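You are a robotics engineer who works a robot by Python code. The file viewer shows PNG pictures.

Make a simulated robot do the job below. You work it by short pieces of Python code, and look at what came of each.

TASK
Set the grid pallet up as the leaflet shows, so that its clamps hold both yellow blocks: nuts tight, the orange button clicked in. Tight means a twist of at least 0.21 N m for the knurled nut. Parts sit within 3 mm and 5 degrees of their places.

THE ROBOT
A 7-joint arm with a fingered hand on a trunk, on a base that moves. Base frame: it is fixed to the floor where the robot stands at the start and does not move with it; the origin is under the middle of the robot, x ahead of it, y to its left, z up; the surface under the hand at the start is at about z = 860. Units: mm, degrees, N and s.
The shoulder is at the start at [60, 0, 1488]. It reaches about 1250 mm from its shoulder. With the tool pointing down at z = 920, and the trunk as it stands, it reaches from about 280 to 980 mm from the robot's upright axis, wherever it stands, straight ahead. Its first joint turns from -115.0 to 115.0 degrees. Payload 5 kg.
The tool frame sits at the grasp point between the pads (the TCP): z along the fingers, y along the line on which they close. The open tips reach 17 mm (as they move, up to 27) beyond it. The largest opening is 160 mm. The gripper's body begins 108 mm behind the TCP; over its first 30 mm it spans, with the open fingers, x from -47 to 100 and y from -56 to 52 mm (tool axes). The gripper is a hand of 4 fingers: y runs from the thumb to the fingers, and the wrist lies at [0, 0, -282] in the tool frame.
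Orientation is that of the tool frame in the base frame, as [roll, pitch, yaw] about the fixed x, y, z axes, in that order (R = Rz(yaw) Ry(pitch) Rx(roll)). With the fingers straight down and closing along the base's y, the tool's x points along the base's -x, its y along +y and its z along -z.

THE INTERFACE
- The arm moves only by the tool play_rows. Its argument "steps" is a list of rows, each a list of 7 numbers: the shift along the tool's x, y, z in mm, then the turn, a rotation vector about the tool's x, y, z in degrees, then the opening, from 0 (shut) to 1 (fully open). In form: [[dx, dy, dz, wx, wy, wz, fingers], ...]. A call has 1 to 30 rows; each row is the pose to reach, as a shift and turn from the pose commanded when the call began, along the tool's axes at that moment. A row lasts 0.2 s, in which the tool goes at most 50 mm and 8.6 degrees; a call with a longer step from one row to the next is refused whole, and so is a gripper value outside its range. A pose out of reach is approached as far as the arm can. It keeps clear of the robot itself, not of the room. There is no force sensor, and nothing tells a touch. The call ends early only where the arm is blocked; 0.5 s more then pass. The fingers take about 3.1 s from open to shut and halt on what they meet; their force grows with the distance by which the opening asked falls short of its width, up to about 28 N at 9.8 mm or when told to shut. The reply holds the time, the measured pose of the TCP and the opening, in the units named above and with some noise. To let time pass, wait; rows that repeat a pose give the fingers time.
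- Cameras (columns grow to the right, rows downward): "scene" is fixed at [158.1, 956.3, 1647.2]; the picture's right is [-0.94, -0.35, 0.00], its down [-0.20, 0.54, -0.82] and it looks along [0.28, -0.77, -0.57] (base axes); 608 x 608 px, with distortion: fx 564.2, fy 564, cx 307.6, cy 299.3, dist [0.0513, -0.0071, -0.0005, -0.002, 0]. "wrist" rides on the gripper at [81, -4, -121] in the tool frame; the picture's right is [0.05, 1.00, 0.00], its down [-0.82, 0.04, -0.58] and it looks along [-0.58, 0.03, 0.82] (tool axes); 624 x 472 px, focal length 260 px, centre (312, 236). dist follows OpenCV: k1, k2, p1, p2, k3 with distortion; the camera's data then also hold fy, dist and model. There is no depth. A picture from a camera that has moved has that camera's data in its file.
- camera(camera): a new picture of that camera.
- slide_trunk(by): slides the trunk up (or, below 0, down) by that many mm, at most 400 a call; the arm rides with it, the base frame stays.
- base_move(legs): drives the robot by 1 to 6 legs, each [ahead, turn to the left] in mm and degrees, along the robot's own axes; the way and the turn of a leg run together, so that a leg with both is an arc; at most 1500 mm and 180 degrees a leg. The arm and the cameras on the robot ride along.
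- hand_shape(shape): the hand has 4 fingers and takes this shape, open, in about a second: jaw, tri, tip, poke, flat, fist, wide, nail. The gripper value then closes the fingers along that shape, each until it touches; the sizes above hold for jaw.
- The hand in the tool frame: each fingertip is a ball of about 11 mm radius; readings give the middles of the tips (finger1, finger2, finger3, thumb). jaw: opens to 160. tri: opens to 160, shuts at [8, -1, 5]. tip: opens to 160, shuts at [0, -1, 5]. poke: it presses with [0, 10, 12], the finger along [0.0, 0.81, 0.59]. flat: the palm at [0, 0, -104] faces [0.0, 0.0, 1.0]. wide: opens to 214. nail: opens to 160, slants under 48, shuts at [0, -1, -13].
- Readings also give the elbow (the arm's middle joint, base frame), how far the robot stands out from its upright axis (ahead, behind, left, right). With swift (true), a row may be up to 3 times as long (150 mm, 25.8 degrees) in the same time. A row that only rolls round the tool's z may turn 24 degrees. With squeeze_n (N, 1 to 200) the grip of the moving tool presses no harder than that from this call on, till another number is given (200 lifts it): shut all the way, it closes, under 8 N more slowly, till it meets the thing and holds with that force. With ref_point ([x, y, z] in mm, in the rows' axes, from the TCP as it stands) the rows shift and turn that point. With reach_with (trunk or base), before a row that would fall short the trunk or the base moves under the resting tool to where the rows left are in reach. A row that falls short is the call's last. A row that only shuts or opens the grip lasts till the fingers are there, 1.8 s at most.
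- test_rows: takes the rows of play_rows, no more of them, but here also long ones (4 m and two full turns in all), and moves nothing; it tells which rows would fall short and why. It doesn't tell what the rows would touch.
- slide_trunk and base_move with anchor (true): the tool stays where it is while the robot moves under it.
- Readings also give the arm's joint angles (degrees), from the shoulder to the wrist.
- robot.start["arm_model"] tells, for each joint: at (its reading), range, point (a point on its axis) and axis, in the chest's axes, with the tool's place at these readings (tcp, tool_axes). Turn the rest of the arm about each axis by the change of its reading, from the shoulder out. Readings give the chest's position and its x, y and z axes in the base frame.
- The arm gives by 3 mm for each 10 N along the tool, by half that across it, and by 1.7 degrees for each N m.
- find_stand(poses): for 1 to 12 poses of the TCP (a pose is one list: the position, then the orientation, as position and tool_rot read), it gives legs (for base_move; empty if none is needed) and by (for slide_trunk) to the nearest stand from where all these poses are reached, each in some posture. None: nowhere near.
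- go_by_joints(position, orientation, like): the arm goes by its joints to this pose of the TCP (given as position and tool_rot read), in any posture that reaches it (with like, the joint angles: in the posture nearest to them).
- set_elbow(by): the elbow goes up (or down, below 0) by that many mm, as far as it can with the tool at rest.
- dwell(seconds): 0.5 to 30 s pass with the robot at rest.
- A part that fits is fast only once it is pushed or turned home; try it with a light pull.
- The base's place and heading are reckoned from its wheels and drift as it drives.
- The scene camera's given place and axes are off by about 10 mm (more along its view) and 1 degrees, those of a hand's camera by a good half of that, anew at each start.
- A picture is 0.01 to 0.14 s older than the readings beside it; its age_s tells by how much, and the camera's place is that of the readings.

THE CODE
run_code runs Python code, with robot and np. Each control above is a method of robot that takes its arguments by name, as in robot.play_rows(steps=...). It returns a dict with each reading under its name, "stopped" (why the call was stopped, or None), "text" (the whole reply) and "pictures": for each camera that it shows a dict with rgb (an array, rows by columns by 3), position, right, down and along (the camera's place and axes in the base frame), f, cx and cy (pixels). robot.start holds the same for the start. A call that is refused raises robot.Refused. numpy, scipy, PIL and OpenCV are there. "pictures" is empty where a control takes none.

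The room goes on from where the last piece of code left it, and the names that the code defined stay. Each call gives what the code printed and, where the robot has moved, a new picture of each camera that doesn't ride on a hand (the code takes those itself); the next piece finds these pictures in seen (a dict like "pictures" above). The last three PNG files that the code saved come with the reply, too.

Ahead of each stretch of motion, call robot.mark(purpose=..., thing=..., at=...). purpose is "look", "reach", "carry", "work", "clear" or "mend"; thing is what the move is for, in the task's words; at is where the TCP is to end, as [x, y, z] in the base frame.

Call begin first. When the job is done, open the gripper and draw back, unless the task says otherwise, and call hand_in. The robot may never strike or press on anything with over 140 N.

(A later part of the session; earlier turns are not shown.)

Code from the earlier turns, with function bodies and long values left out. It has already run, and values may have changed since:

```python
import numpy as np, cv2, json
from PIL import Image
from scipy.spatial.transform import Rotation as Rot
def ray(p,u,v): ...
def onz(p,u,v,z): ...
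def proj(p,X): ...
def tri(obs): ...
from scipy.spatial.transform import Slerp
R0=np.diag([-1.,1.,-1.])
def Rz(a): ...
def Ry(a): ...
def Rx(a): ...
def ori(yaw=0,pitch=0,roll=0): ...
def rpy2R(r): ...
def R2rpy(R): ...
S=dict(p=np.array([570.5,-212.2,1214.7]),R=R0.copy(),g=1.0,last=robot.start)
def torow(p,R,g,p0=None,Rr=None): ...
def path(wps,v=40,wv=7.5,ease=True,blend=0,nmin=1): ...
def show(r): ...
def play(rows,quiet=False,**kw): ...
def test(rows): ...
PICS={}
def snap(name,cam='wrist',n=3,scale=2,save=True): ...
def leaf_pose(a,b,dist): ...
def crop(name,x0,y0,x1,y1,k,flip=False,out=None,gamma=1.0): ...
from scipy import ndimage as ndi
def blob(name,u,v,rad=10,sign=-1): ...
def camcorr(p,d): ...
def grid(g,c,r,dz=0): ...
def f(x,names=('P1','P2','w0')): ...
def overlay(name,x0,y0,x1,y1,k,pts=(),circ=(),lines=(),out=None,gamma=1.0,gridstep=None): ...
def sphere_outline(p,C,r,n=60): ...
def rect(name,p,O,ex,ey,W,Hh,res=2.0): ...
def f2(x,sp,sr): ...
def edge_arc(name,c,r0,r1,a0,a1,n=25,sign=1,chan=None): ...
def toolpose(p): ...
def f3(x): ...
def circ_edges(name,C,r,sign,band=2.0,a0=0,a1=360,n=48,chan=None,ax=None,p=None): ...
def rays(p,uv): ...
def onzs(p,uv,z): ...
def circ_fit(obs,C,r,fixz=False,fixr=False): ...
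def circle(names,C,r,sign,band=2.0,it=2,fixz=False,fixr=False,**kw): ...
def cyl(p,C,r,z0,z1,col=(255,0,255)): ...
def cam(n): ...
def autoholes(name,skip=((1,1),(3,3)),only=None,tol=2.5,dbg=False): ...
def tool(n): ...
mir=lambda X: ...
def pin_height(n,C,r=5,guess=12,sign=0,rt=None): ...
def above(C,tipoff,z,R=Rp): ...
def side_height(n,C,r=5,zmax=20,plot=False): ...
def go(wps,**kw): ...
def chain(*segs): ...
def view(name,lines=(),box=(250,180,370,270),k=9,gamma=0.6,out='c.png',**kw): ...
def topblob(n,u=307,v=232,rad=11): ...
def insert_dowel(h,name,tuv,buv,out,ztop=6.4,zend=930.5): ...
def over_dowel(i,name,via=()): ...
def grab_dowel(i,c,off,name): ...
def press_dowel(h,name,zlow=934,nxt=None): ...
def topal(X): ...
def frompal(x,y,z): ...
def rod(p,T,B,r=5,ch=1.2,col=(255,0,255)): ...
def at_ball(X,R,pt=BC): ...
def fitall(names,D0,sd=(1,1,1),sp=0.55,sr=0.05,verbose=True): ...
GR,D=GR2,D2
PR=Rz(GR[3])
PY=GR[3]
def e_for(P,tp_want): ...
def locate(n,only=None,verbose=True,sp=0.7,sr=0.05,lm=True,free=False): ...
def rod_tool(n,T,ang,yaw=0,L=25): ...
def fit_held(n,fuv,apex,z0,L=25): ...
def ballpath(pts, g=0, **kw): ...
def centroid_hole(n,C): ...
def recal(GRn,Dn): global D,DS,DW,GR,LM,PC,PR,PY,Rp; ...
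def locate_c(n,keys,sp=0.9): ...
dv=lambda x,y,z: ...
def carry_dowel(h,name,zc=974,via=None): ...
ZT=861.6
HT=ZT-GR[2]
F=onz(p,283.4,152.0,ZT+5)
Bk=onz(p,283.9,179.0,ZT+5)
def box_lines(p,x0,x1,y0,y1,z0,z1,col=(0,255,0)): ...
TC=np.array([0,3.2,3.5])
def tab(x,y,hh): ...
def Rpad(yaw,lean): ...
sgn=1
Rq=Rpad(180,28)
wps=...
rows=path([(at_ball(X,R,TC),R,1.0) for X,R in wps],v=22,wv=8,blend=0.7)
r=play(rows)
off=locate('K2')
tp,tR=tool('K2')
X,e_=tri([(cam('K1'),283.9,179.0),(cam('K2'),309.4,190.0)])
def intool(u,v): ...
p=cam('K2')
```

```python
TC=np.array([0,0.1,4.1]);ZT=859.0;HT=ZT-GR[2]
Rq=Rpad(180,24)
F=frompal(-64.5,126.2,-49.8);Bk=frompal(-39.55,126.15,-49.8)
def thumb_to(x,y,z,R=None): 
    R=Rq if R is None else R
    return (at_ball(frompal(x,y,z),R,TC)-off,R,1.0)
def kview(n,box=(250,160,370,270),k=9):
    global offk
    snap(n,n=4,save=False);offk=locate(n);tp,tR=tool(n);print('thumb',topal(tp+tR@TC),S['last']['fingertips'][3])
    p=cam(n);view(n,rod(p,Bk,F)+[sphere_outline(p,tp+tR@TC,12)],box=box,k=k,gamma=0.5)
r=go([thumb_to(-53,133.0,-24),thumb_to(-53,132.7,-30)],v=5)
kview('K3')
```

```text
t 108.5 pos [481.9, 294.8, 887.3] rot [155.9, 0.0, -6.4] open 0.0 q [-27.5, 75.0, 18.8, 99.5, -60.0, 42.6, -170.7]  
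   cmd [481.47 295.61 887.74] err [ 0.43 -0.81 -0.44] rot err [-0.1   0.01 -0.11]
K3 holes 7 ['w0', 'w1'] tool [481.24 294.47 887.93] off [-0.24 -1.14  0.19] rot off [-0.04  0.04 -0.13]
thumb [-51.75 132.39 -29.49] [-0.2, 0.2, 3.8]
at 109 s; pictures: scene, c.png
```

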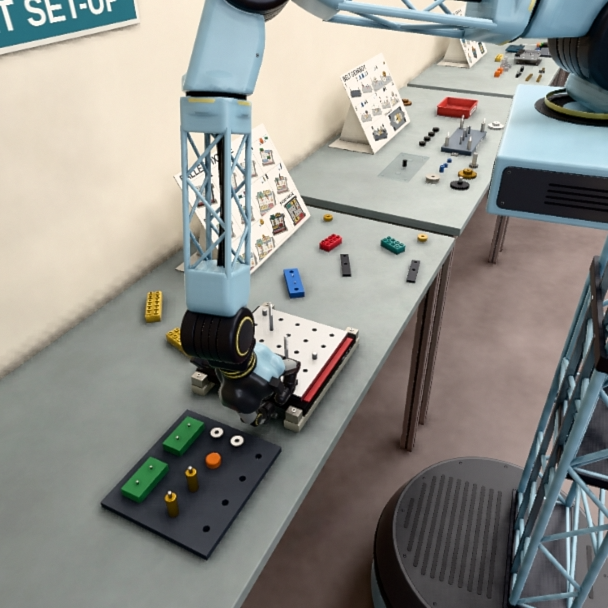

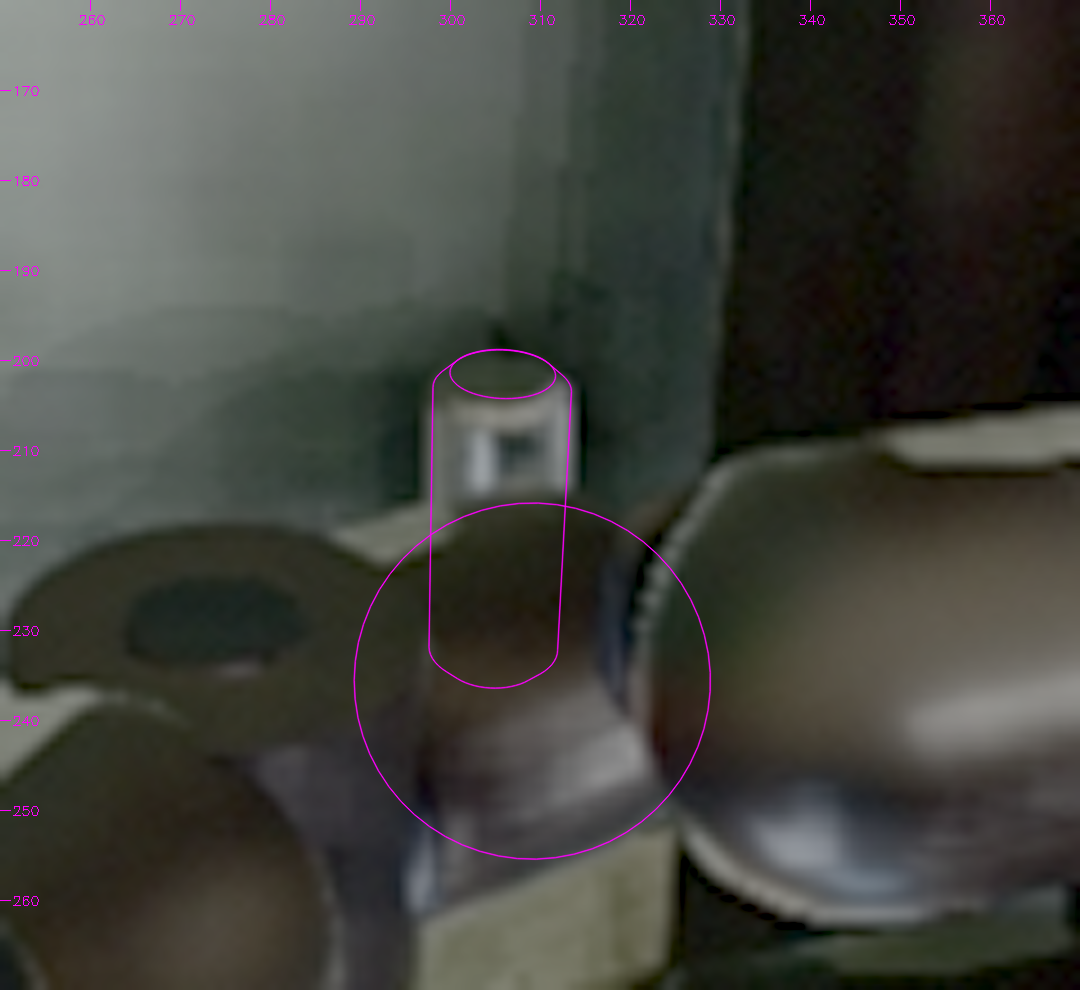

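```python
off=offk
r=play([thumb_to(-52,132.3,-31.3),thumb_to(-52,132.1,-32.6)])
kview('K4')
```

```text
t 109.5 pos [480.7, 293.6, 886.8] rot [155.9, -0.1, -6.3] open 0.0 q [-27.6, 75.3, 18.7, 99.4, -60.2, 42.4, -170.5]  
   cmd [481.19 295.34 884.63] err [-0.49 -1.74  2.17] rot err [-0.11 -0.09 -0.01]
K4 holes 7 ['w0', 'w1'] tool [480.45 293.94 884.99] off [-0.74 -1.4   0.36] rot off [ 0.    0.02 -0.12]
thumb [-52.47 131.78 -32.43] [-0.2, 0.2, 3.8]
at 110 s; pictures: scene, c.png
```

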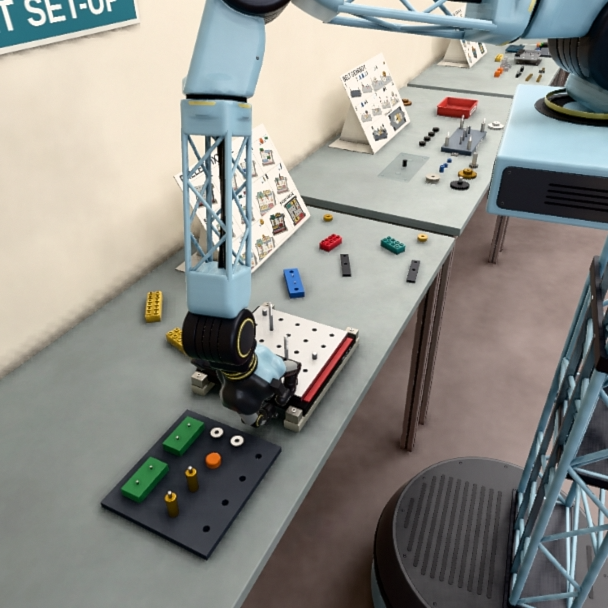

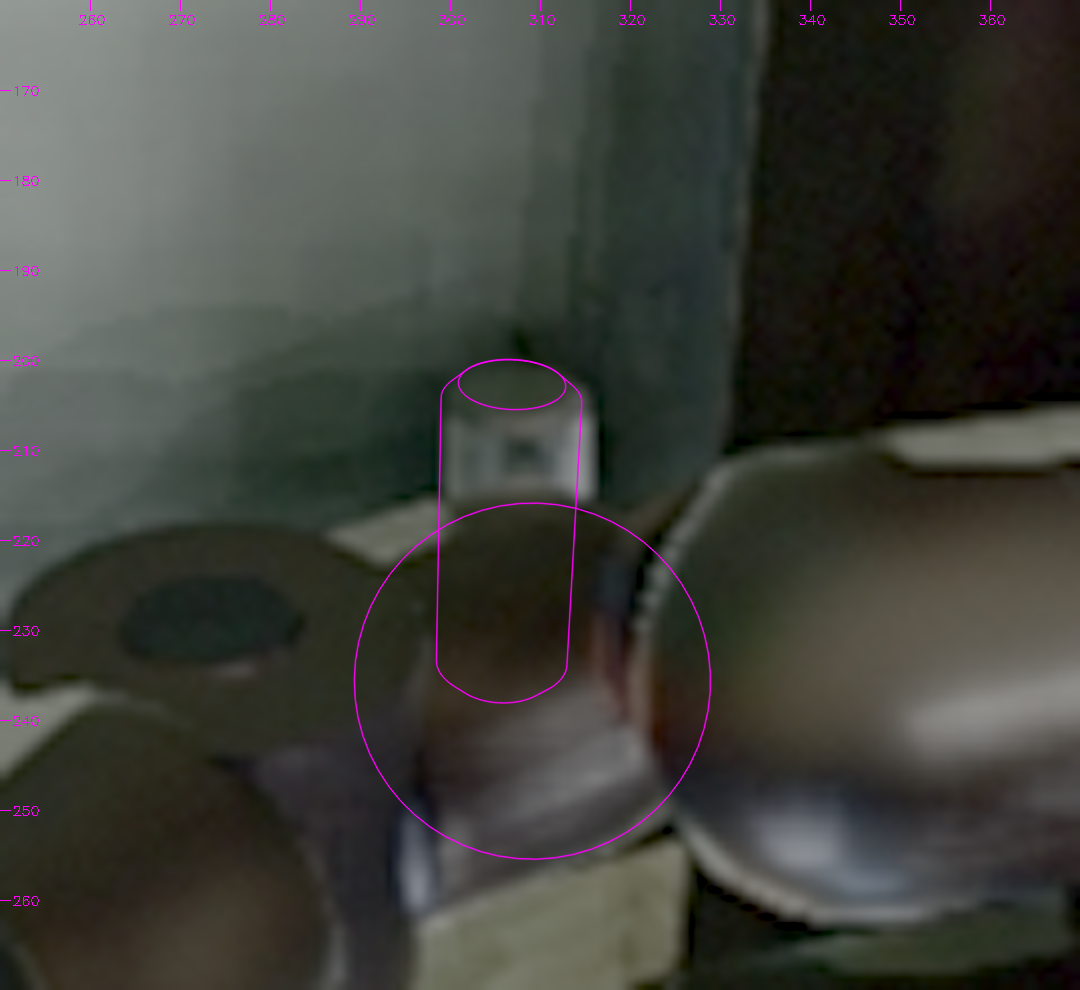

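```python
robot.mark(purpose='mend',thing='dowel',at=thumb_to(-52,136,-33)[0].tolist())
r=play([thumb_to(-52,133.3,-33.0),thumb_to(-52,135.1,-33.2)])
kview('K5')
```

```text
t 111.1 pos [481.1, 297.3, 883.6] rot [155.9, 0.0, -6.3] open 0.0 q [-27.7, 75.6, 18.8, 98.9, -60.0, 42.7, -170.7]  
   cmd [481.52 298.32 884.03] err [-0.42 -1.02 -0.43] rot err [-0.1   0.01 -0.01]
K5 holes 7 ['w0', 'w1'] tool [480.75 297.32 883.57] off [-0.76 -1.   -0.47] rot off [-0.06  0.05 -0.12]
thumb [-52.54 135.17 -33.86] [-0.4, 1.5, 4.2]
at 111 s; pictures: scene, c.png
```

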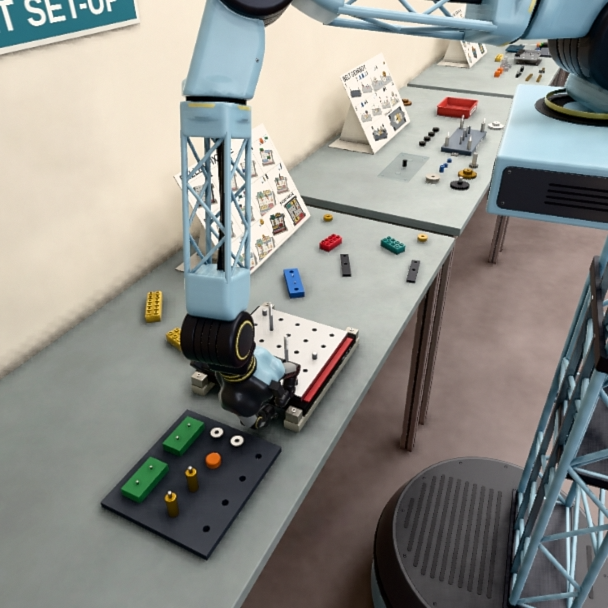

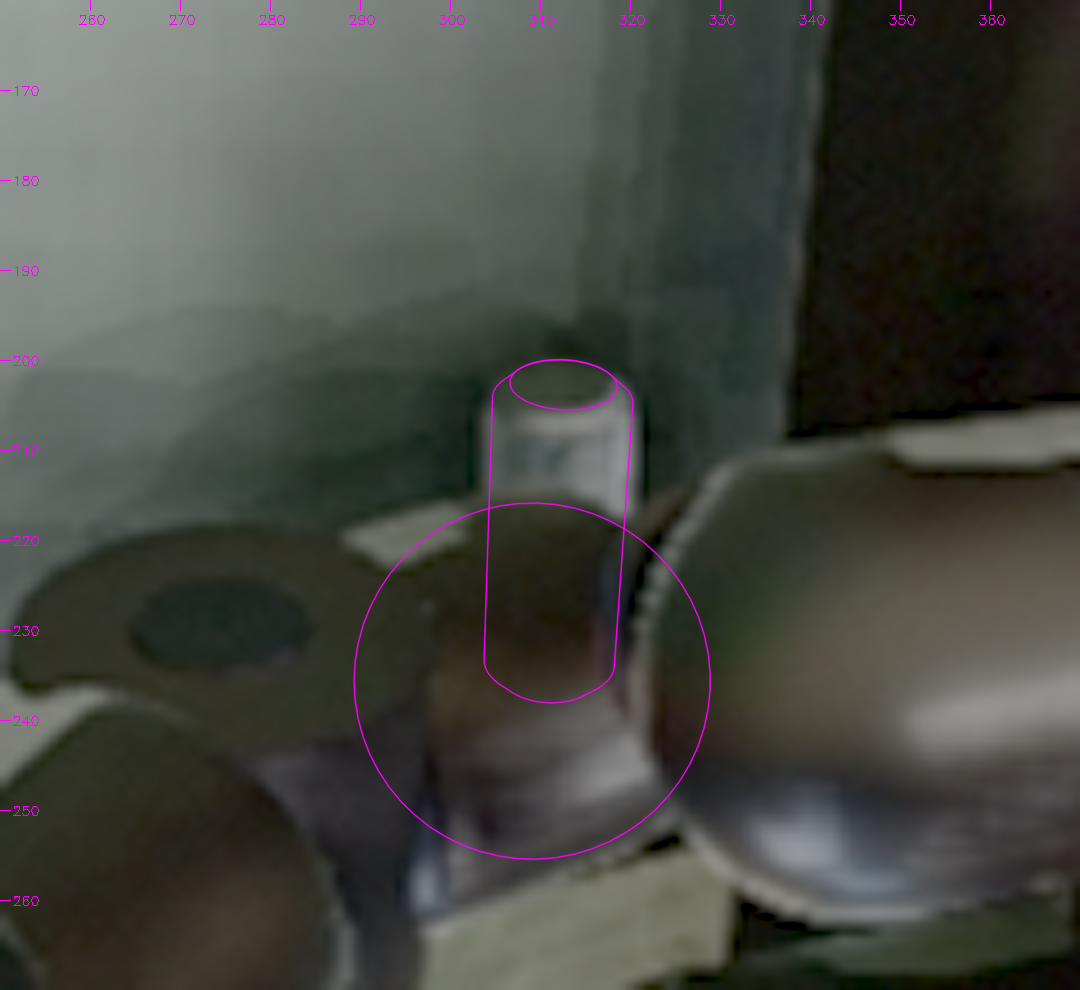

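```python
off=np.array([-0.7,-1.1,0.0])
r=play([thumb_to(-52,134.5,-31.5),thumb_to(-52,131.8,-31.2),thumb_to(-52,131.2,-32.5),thumb_to(-52,130.9,-35.2)])
kview('K6')
```

```text
t 112.4 pos [480.9, 294.1, 884.3] rot [155.9, -0.1, -6.3] open 0.0 q [-27.5, 75.4, 18.6, 99.3, -60.3, 42.4, -170.5]  
   cmd [481.52 294.11 882.22] err [-0.62 -0.01  2.08] rot err [-0.11 -0.09 -0.01]
K6 holes 8 ['w0', 'w1'] tool [480.98 293.68 884.11] off [-0.54 -0.43  1.89] rot off [ 0.01 -0.06 -0.11]
thumb [-51.91 131.59 -33.31] [-0.4, 1.5, 4.2]
at 112 s; pictures: scene, c.png
```

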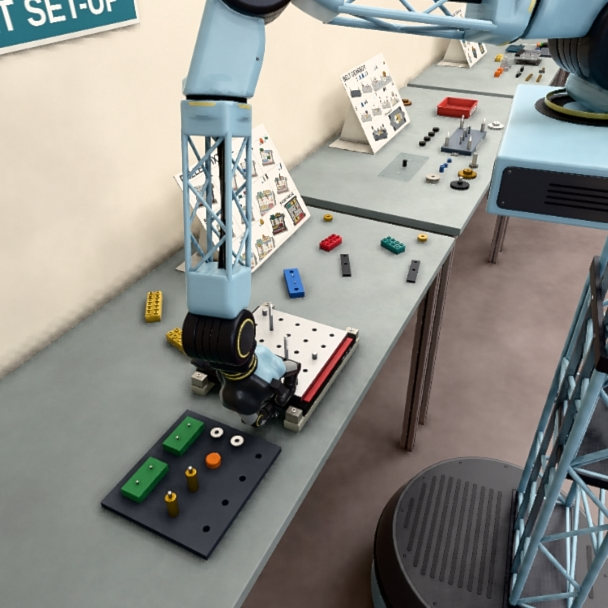

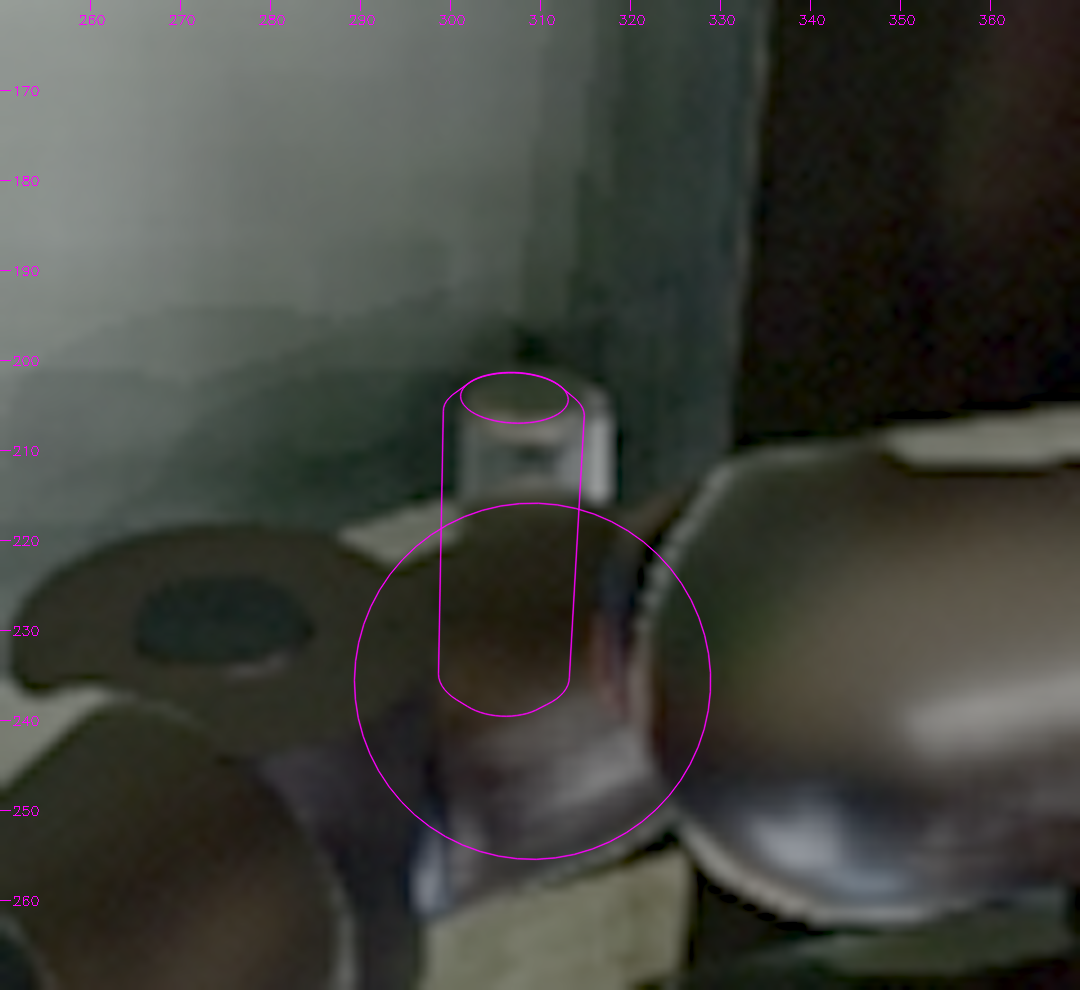

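```python
def dowel_u(n,v=209):
    g=PICS[n]['avg'].mean(2)[v-2:v+3].mean(0)[270:335];dg=ndi.gaussian_filter1d(g,0.8,order=1)
    return 270.5+np.argmax(dg),270.5+np.argmin(dg)
r=play([thumb_to(-52,132.9,-35.3),thumb_to(-52,135.4,-35.7)])
kview('K7')
```

```text
t 113.1 pos [482.4, 297.9, 883.4] rot [155.8, -0.1, -6.3] open 0.0 q [-27.7, 75.7, 18.8, 98.7, -60.0, 42.7, -170.7]  
   cmd [482.01 298.58 881.72] err [ 0.39 -0.68  1.68] rot err [-0.21 -0.08 -0.01]
K7 holes 7 ['w0', 'w1'] tool [481.27 296.96 882.44] off [-0.75 -1.62  0.72] rot off [-0.07  0.05 -0.13]
thumb [-52.   134.87 -34.98] [0.3, 1.4, 2.4]
at 113 s; pictures: scene, c.png
```

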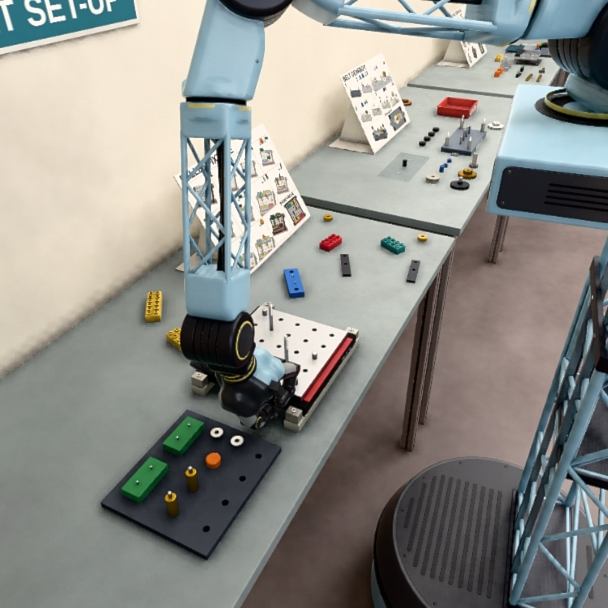

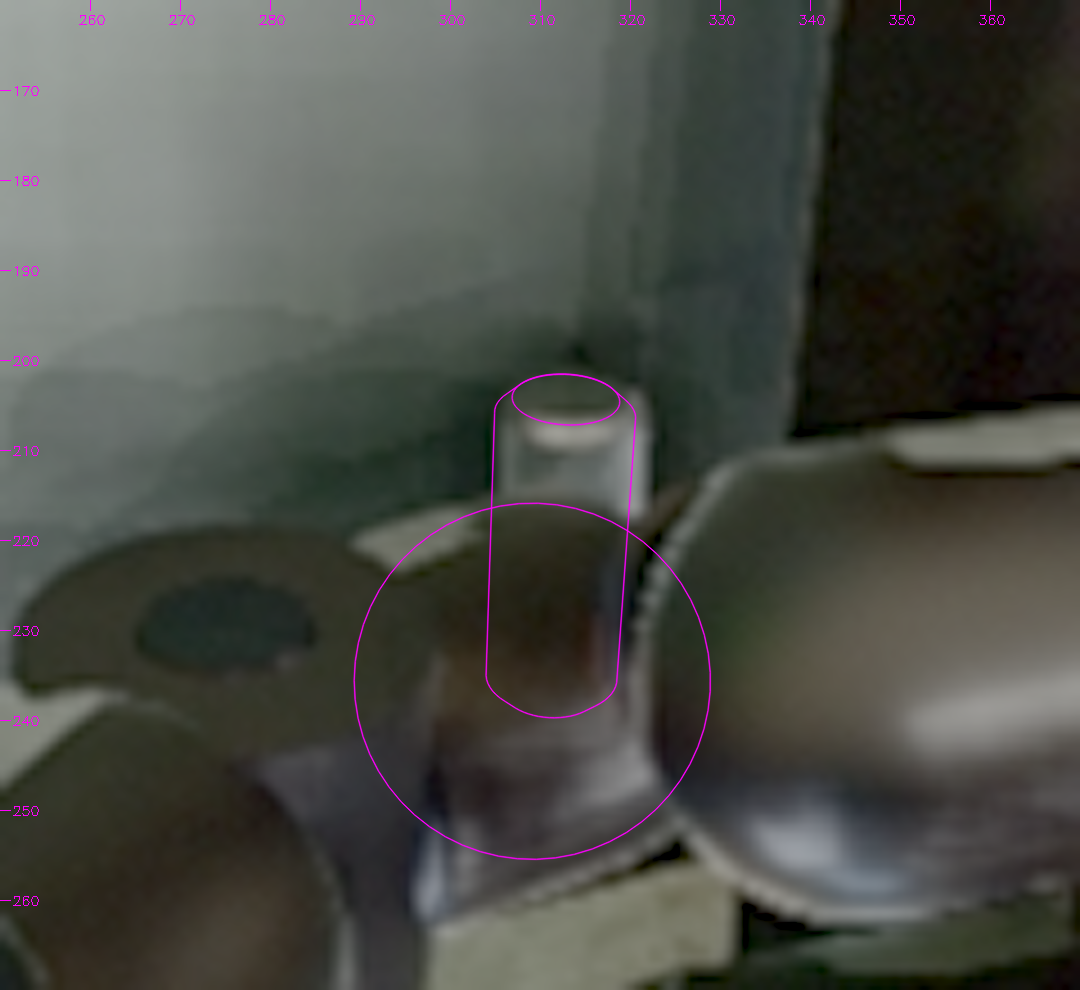

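```python
def dowel_y(n,v=209):
    p=cam(n);g=PICS[n]['avg'].mean(2)[v-2:v+3].mean(0)
    return g
r=play([thumb_to(-52,137.4,-36.4),thumb_to(-52,139.4,-37.2)])
kview('K8')
```

```text
t 114.0 pos [481.2, 302.6, 883.4] rot [155.8, 0.0, -6.3] open 0.0 q [-27.9, 76.0, 19.1, 98.1, -59.7, 43.3, -171.0]  
   cmd [482.45 302.56 880.22] err [-1.25  0.04  3.18] rot err [-0.2   0.02 -0.01]
K8 holes 6 ['w0', 'w1'] tool [481.77 303.38 882.27] off [-0.68  0.82  2.04] rot off [-0.08  0.02 -0.05]
thumb [-52.19 141.3  -35.15] [0.5, 1.8, 2.3]
at 114 s; pictures: scene, c.png
```

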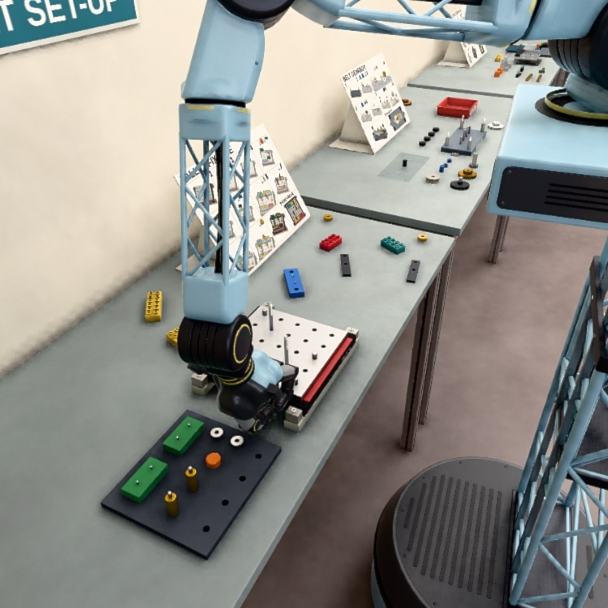

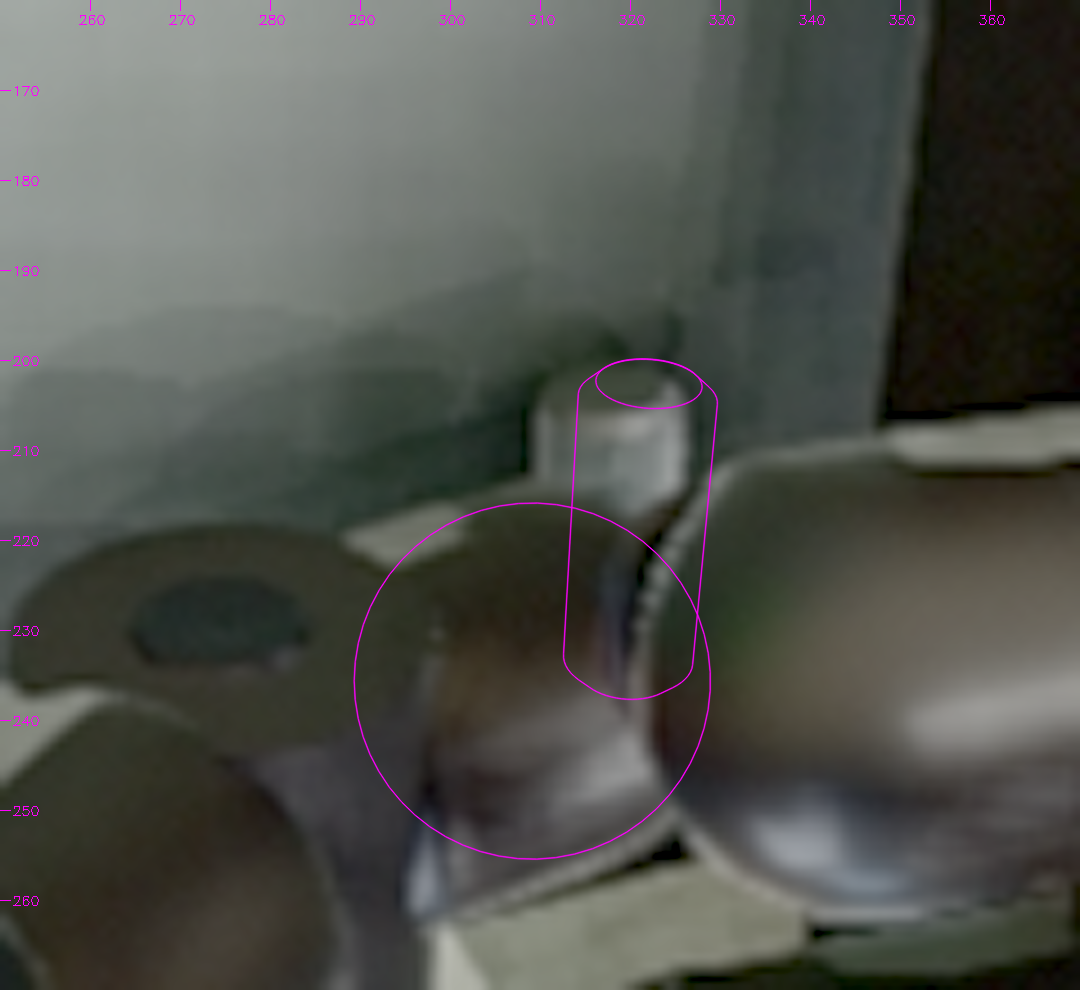

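```python
r=play([thumb_to(-52,141.3,-35.5),thumb_to(-52,142.5,-32),thumb_to(-52,142.5,-27)])
kview('K9')
```

```text
t 115.3 pos [481.4, 303.6, 890.7] rot [155.9, -0.1, -6.3] open 0.0 q [-27.8, 75.1, 19.5, 98.6, -59.4, 43.5, -171.1]  
   cmd [482.79 305.64 890.42] err [-1.39 -2.04  0.28] rot err [-0.11 -0.09 -0.01]
K9 holes 8 ['w0', 'w1'] tool [482.22 304.93 890.29] off [-0.57 -0.71 -0.13] rot off [-0.01  0.02 -0.1 ]
thumb [-51.91 142.9  -27.13] [0.1, -0.8, 5.5]
at 116 s; pictures: scene, c.png
```

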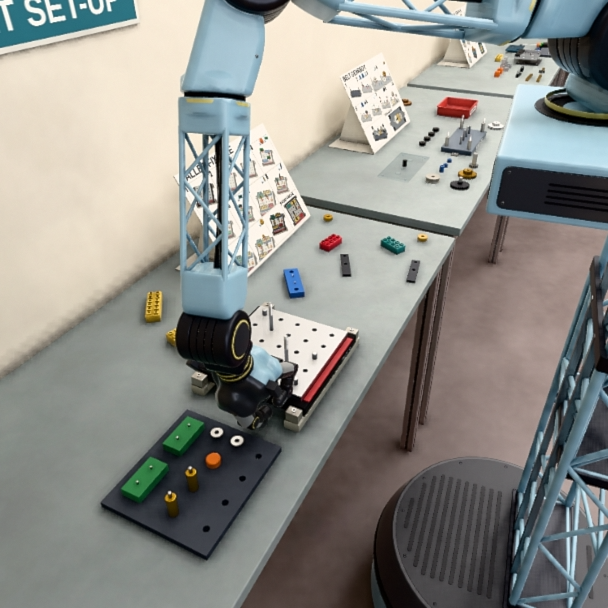

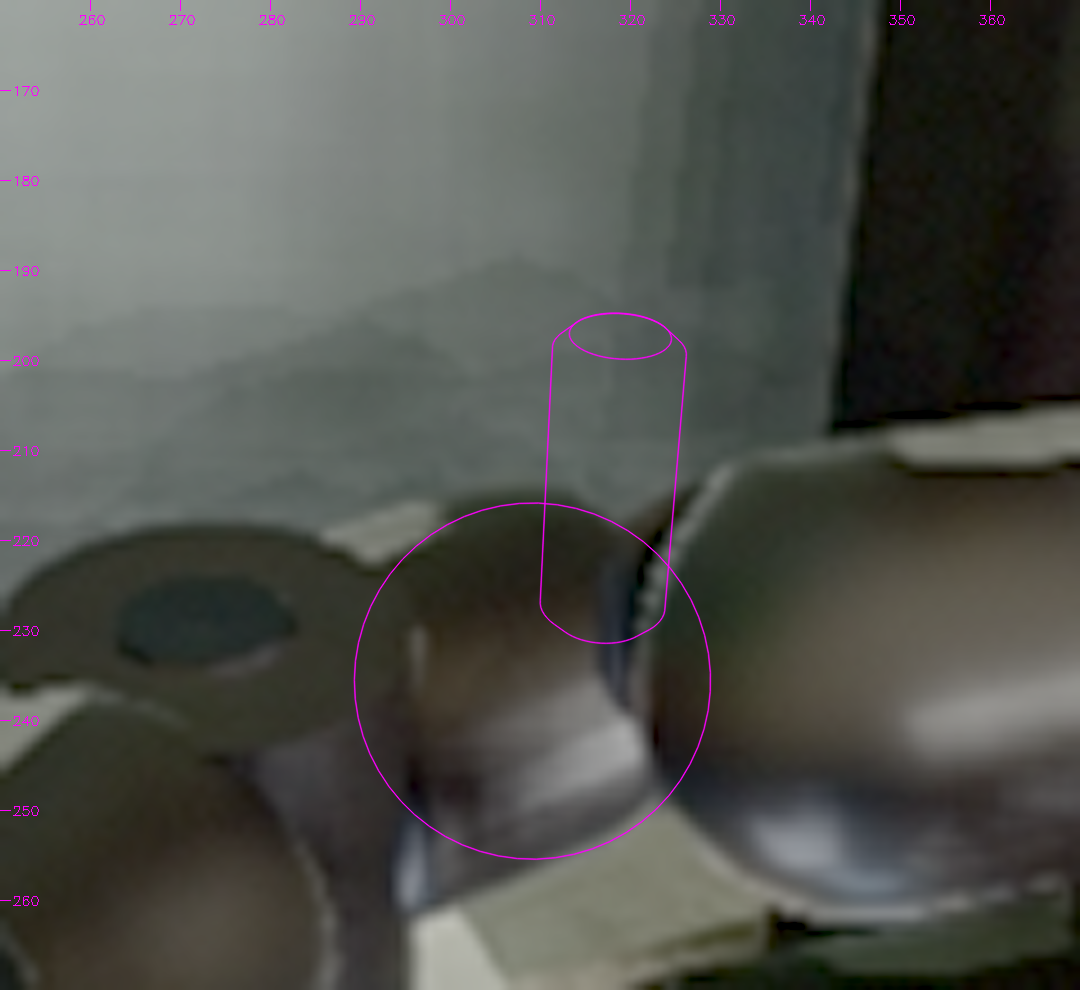

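```python
snap('K9b',n=5,save=False);a=np.clip(255*(PICS['K9b']['avg']/255)**0.6,0,255).astype(np.uint8)
Image.fromarray(a).resize((1248,944),Image.LANCZOS).save('c.png')
snap('sY',cam='scene',n=8,save=False)
overlay('sY',170,200,450,470,4,out='c0.png',gamma=0.8)
d=np.abs(PICS['sY']['avg']-PICS['sX']['avg']).max(2)
Image.fromarray(np.clip(d*4,0,255).astype(np.uint8)).resize((1216,1216)).save('c1.png')
```

```text
at 116 s; pictures: c.png, c0.png, c1.png
```

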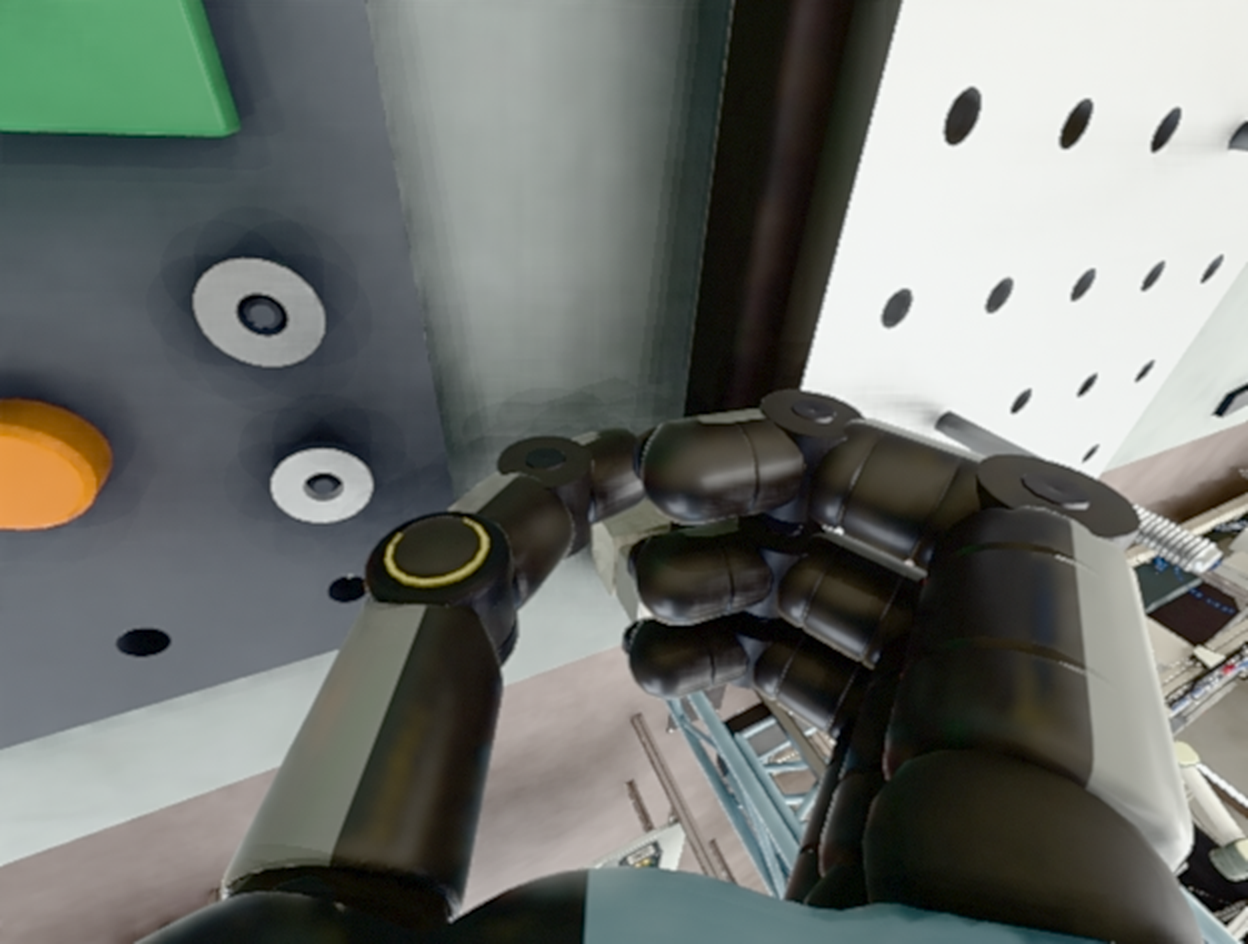

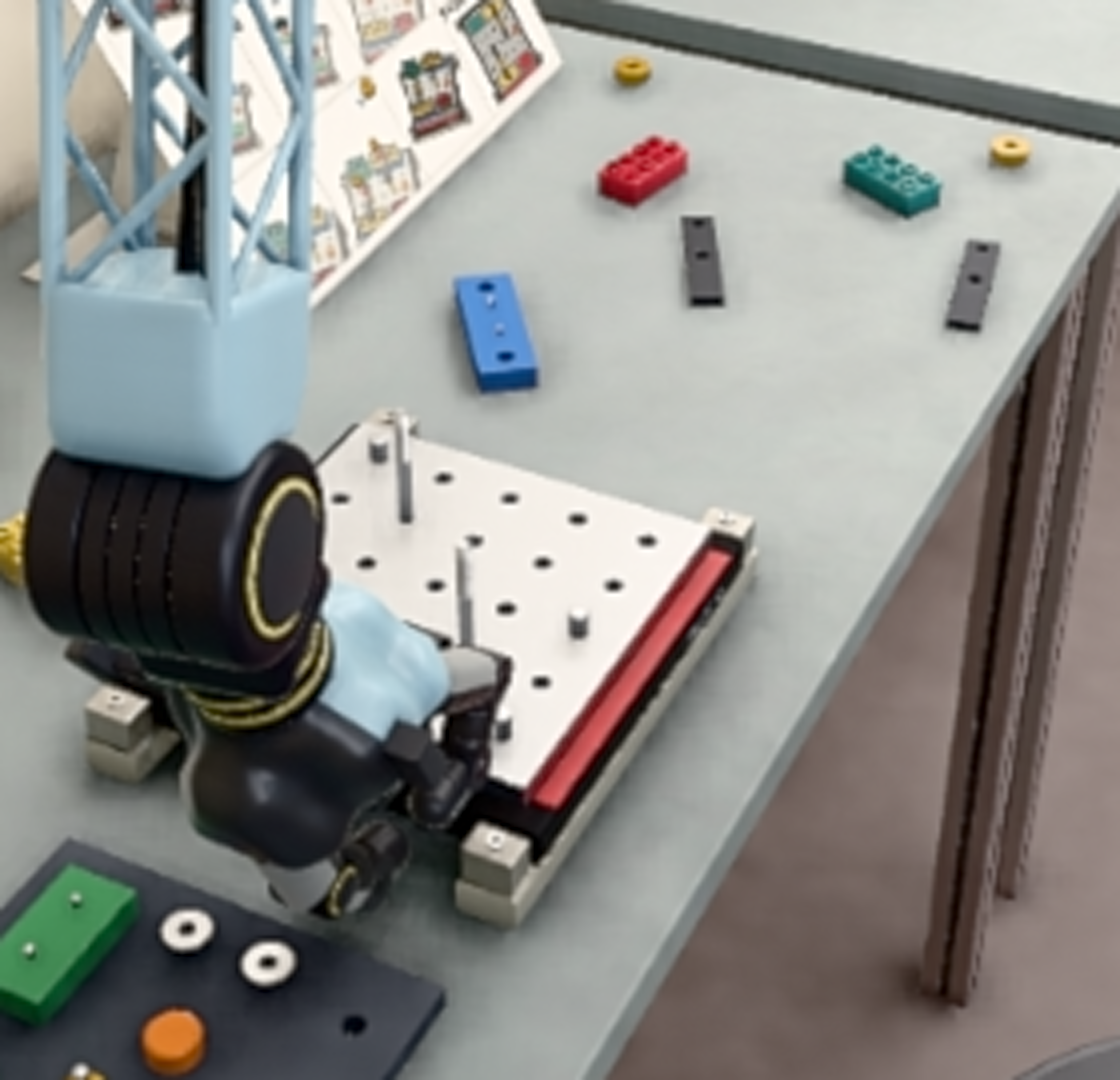

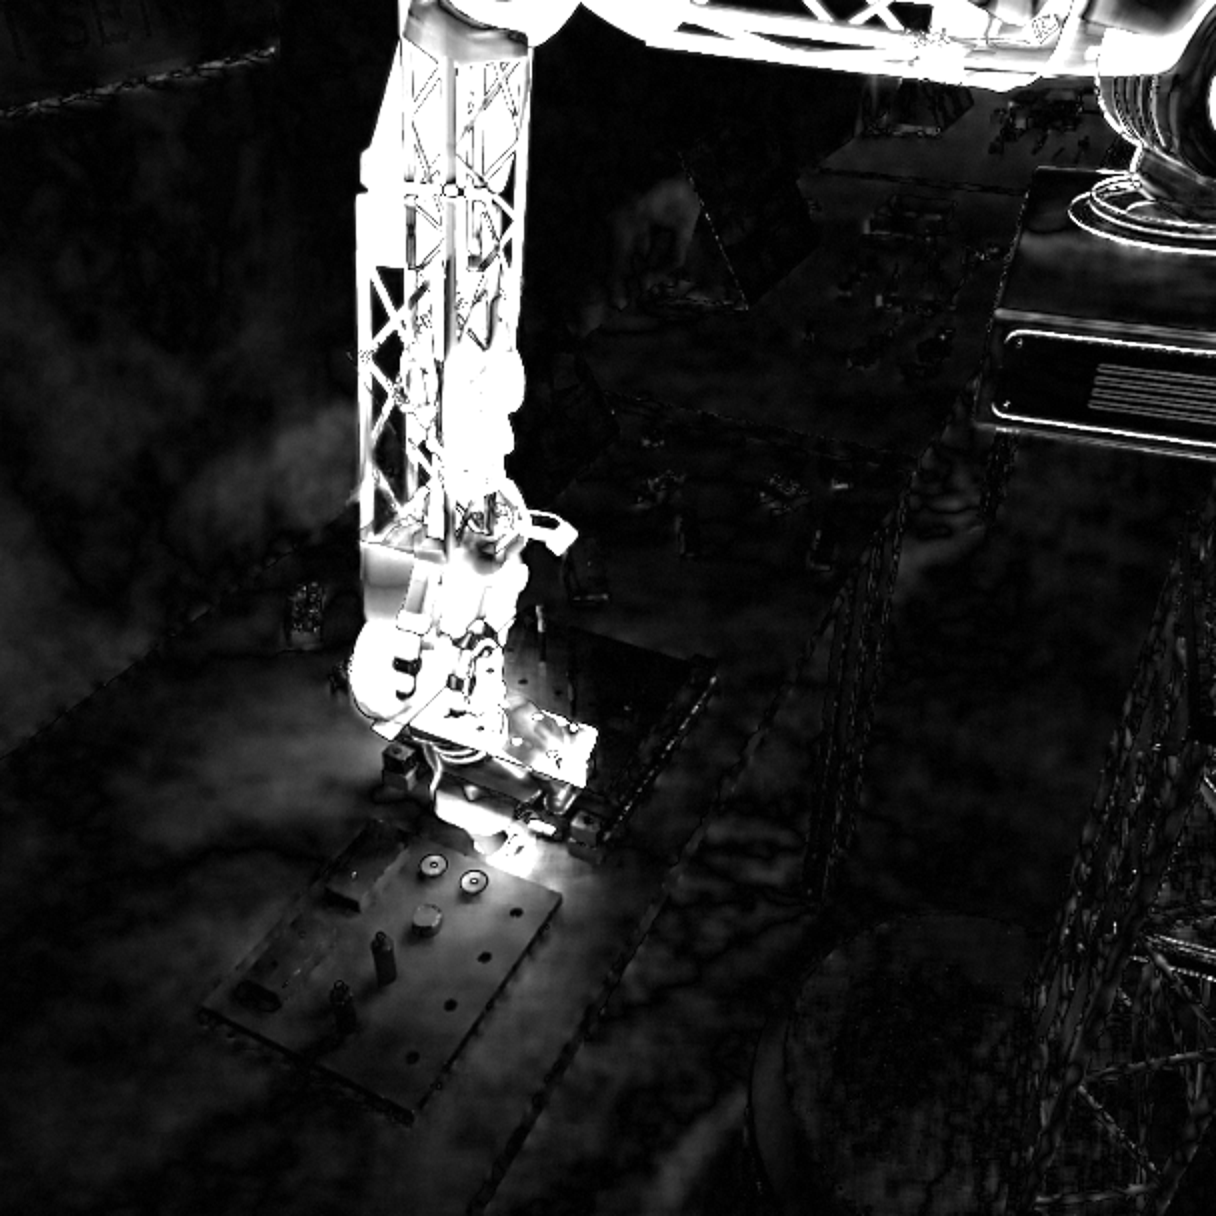

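```python
Rl=ori(PY+90,70)
Rm=Slerp([0,1],Rot.from_matrix([Rpad(175,5),Rl]))
pl=tab(-30,-165,84)
wps=[(at_ball(tab(-52,150,75),Rq,TC),Rq,1.0),(tab(-55,150,150),Rpad(175,5),1.0),(tab(-50,0,175),Rm(0.3).as_matrix(),1.0),(tab(-35,-150,170),Rm(0.75).as_matrix(),1.0),(pl+[0,0,30],Rl,1.0),(pl,Rl,1.0)]
rows=path(wps,v=30,wv=7.5,blend=0.8);print(len(rows));test(rows)
for p_,R_,_ in rows[::2]: print(topal(p_)-[0,0,HT],'cam corner',topal(p_+R_@np.array([100,-4,-108]))-[0,0,HT])
```

```text
22
would fall short: row 14, 15, 16, 17, 18, 19, 20, 21, 22 (row 14: the arm would meet the robot's body; short by 10.0 mm and 3.0 degrees; another posture of the arm reaches the last pose; with reach_with the robot looks for a place from which the rows are in reach)
fingertips at the last pose, as now bent (base frame): [[450.0, -51.0, 928.0], [451.0, -41.0, 957.0], [452.0, -31.0, 985.0], [471.0, -1.0, 942.0]]
[-51.6  147.4   46.11] cam corner [ 48.4  194.98 143.14]
[-53.01 151.17 102.64] cam corner [ 47.42 184.79 204.94]
[-54.51 139.51 148.46] cam corner [ 46.79 140.77 255.31]
[-52.82  84.58 160.9 ] cam corner [ 56.44  57.04 255.68]
[-50.87  26.15 170.64] cam corner [ 60.54 -29.26 249.36]
[-47.48 -25.17 174.16] cam corner [  59.51 -108.38  231.68]
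[-42.93 -70.73 172.64] cam corner [  51.8  -178.81  204.66]
[ -38.37 -116.29  171.12] cam corner [  37.11 -242.61  176.37]
[ -34.33 -151.35  161.43] cam corner [  16.21 -288.04  140.42]
[ -31.56 -160.33  131.42] cam corner [ -10.   -298.86   86.41]
[ -30.   -165.     94.37] cam corner [ -26.   -300.69   37.34]
at 116 s; pictures: scene
```

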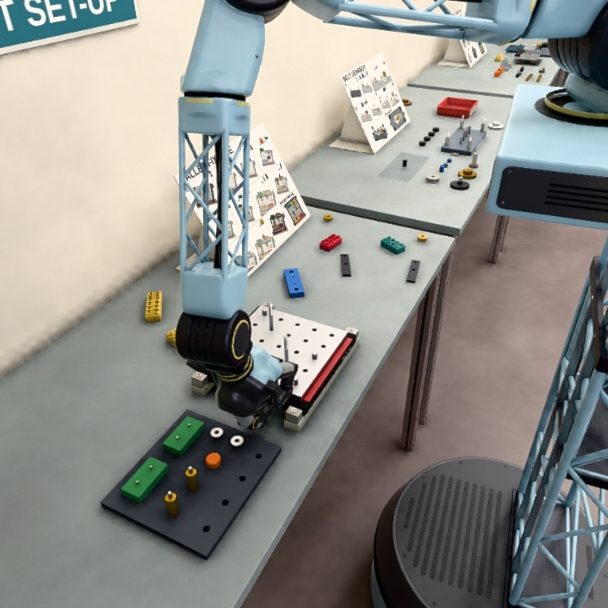

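```python
def Rlean(yaw,lx=0,ly=0):
    "yaw about the vertical (pallet frame), then tool z leaning by lx toward the back and ly toward the left"
    a=np.hypot(lx,ly);ax=np.array([ly,-lx,0])/(a+1e-9)
    return Rz(PY)@Rot.from_rotvec(ax*a,degrees=True).as_matrix()@Rz(yaw)@R0
def ttest(rows):
    r=robot.test_rows(steps=[torow(*x) for x in rows[:30]]);return r['text'].split('\n')[0][:170]
cands={}
for lx in(-15,0,12,25):
  for y1 in (150,110):
    wps=[(at_ball(tab(-52,150,75),Rq,TC),Rq,1.0),(tab(-55,140,150),Rlean(170,lx/2,-15),1.0),(tab(-50,20,175),Rlean(y1,lx,0),1.0),(tab(-40,-90,175),Rlean(100,lx/2,30),1.0),(tab(-35,-155,165),Rlean(90,0,58),1.0),(pl+[0,0,30],Rl,1.0),(pl,Rl,1.0)]
    rows=path(wps,v=32,wv=8,blend=0.8);cands[lx,y1]=rows;print(lx,y1,len(rows),ttest(rows))
```

```text
-15 150 23 would fall short: row 20, 21, 22, 23 (row 20: the arm would meet the robot's body; short by 6.0 mm and 2.0 degrees; another posture of the arm reaches the last pose; with
-15 110 23 would fall short: row 20, 21, 22, 23 (row 20: the arm would meet the robot's body; short by 5.0 mm and 2.0 degrees; another posture of the arm reaches the last pose; with
0 150 23 every row is in reach
0 110 24 every row is in reach
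12 150 23 every row is in reach
12 110 24 every row is in reach
25 150 24 every row is in reach
25 110 25 every row is in reach
at 116 s; pictures: scene
```

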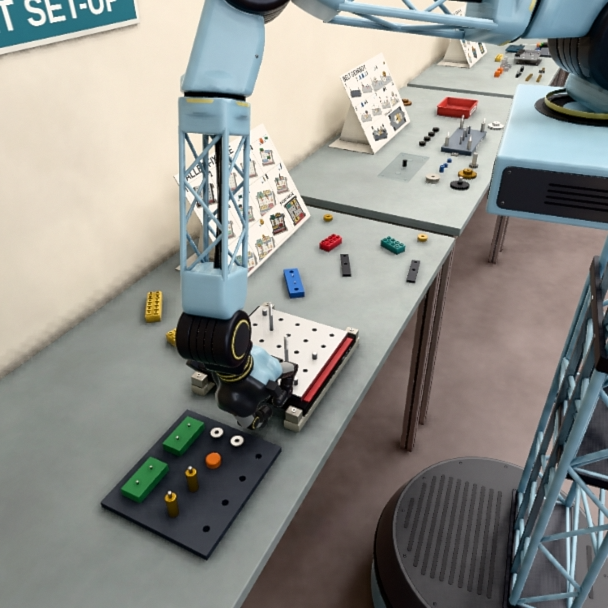

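```python
rows=cands[12,150]
robot.mark(purpose='look',thing='dowel',at=pl.tolist())
r=play(rows[:-3]);print(r['elbow'])
snap('U0',n=4,save=False);a=np.clip(255*(PICS['U0']['avg']/255)**0.6,0,255).astype(np.uint8)
Image.fromarray(a).resize((1248,944),Image.LANCZOS).save('c0.png')
print(topal(cam('U0')['position'])-[0,0,HT])
```

```text
t 121.4 pos [465.5, 2.8, 1008.5] rot [-179.6, 61.0, -96.0] open 0.0 q [59.7, 78.0, 25.9, 118.3, -143.6, -33.7, -76.7]  
   cmd [ 467.36    3.16 1009.09] err [-1.86 -0.36 -0.59] rot err [-0.11 -0.18 -0.06]
[328.5, -420.7, 1557.4]
[ -31.05 -310.58  130.34]
at 121 s; pictures: scene, c0.png
```

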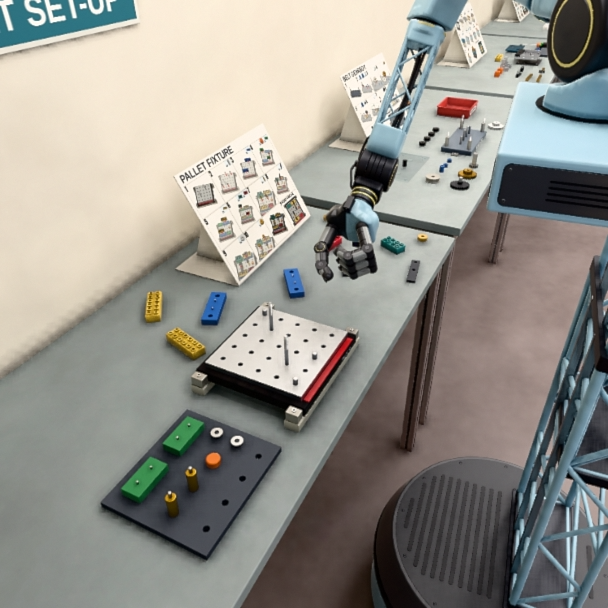

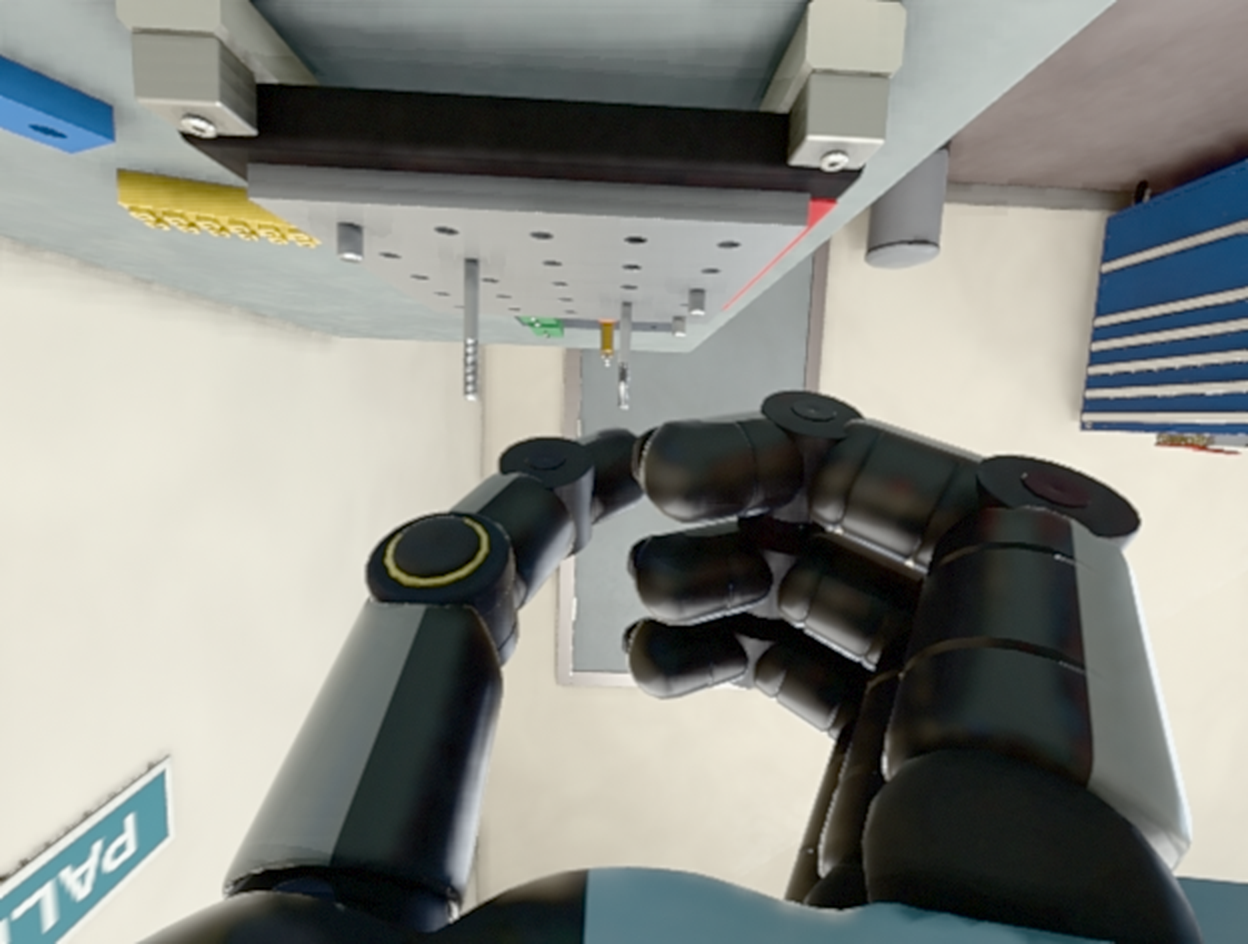

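```python
r=go([(pl+[0,0,30],Rl,1.0),(pl,Rl,1.0)],v=20)
snap('U1',n=8,save=False)
print(topal(cam('U1')['position'])-[0,0,HT])
a=PICS['U1']['avg'][::-1,::-1]
crop('U1',130,250,560,400,4,True,'c.png',gamma=0.6)
```

```text
t 122.9 pos [470.2, -8.5, 940.9] rot [179.7, 69.9, -96.5] open 0.0 q [55.8, 87.1, 19.1, 105.9, -140.3, -48.0, -82.7]  
   cmd [470.06  -5.27 943.  ] err [ 0.14 -3.23 -2.1 ] rot err [-0.09  0.11  0.08]
[ -27.27 -316.71   42.06]
at 123 s; pictures: scene, c.png
```

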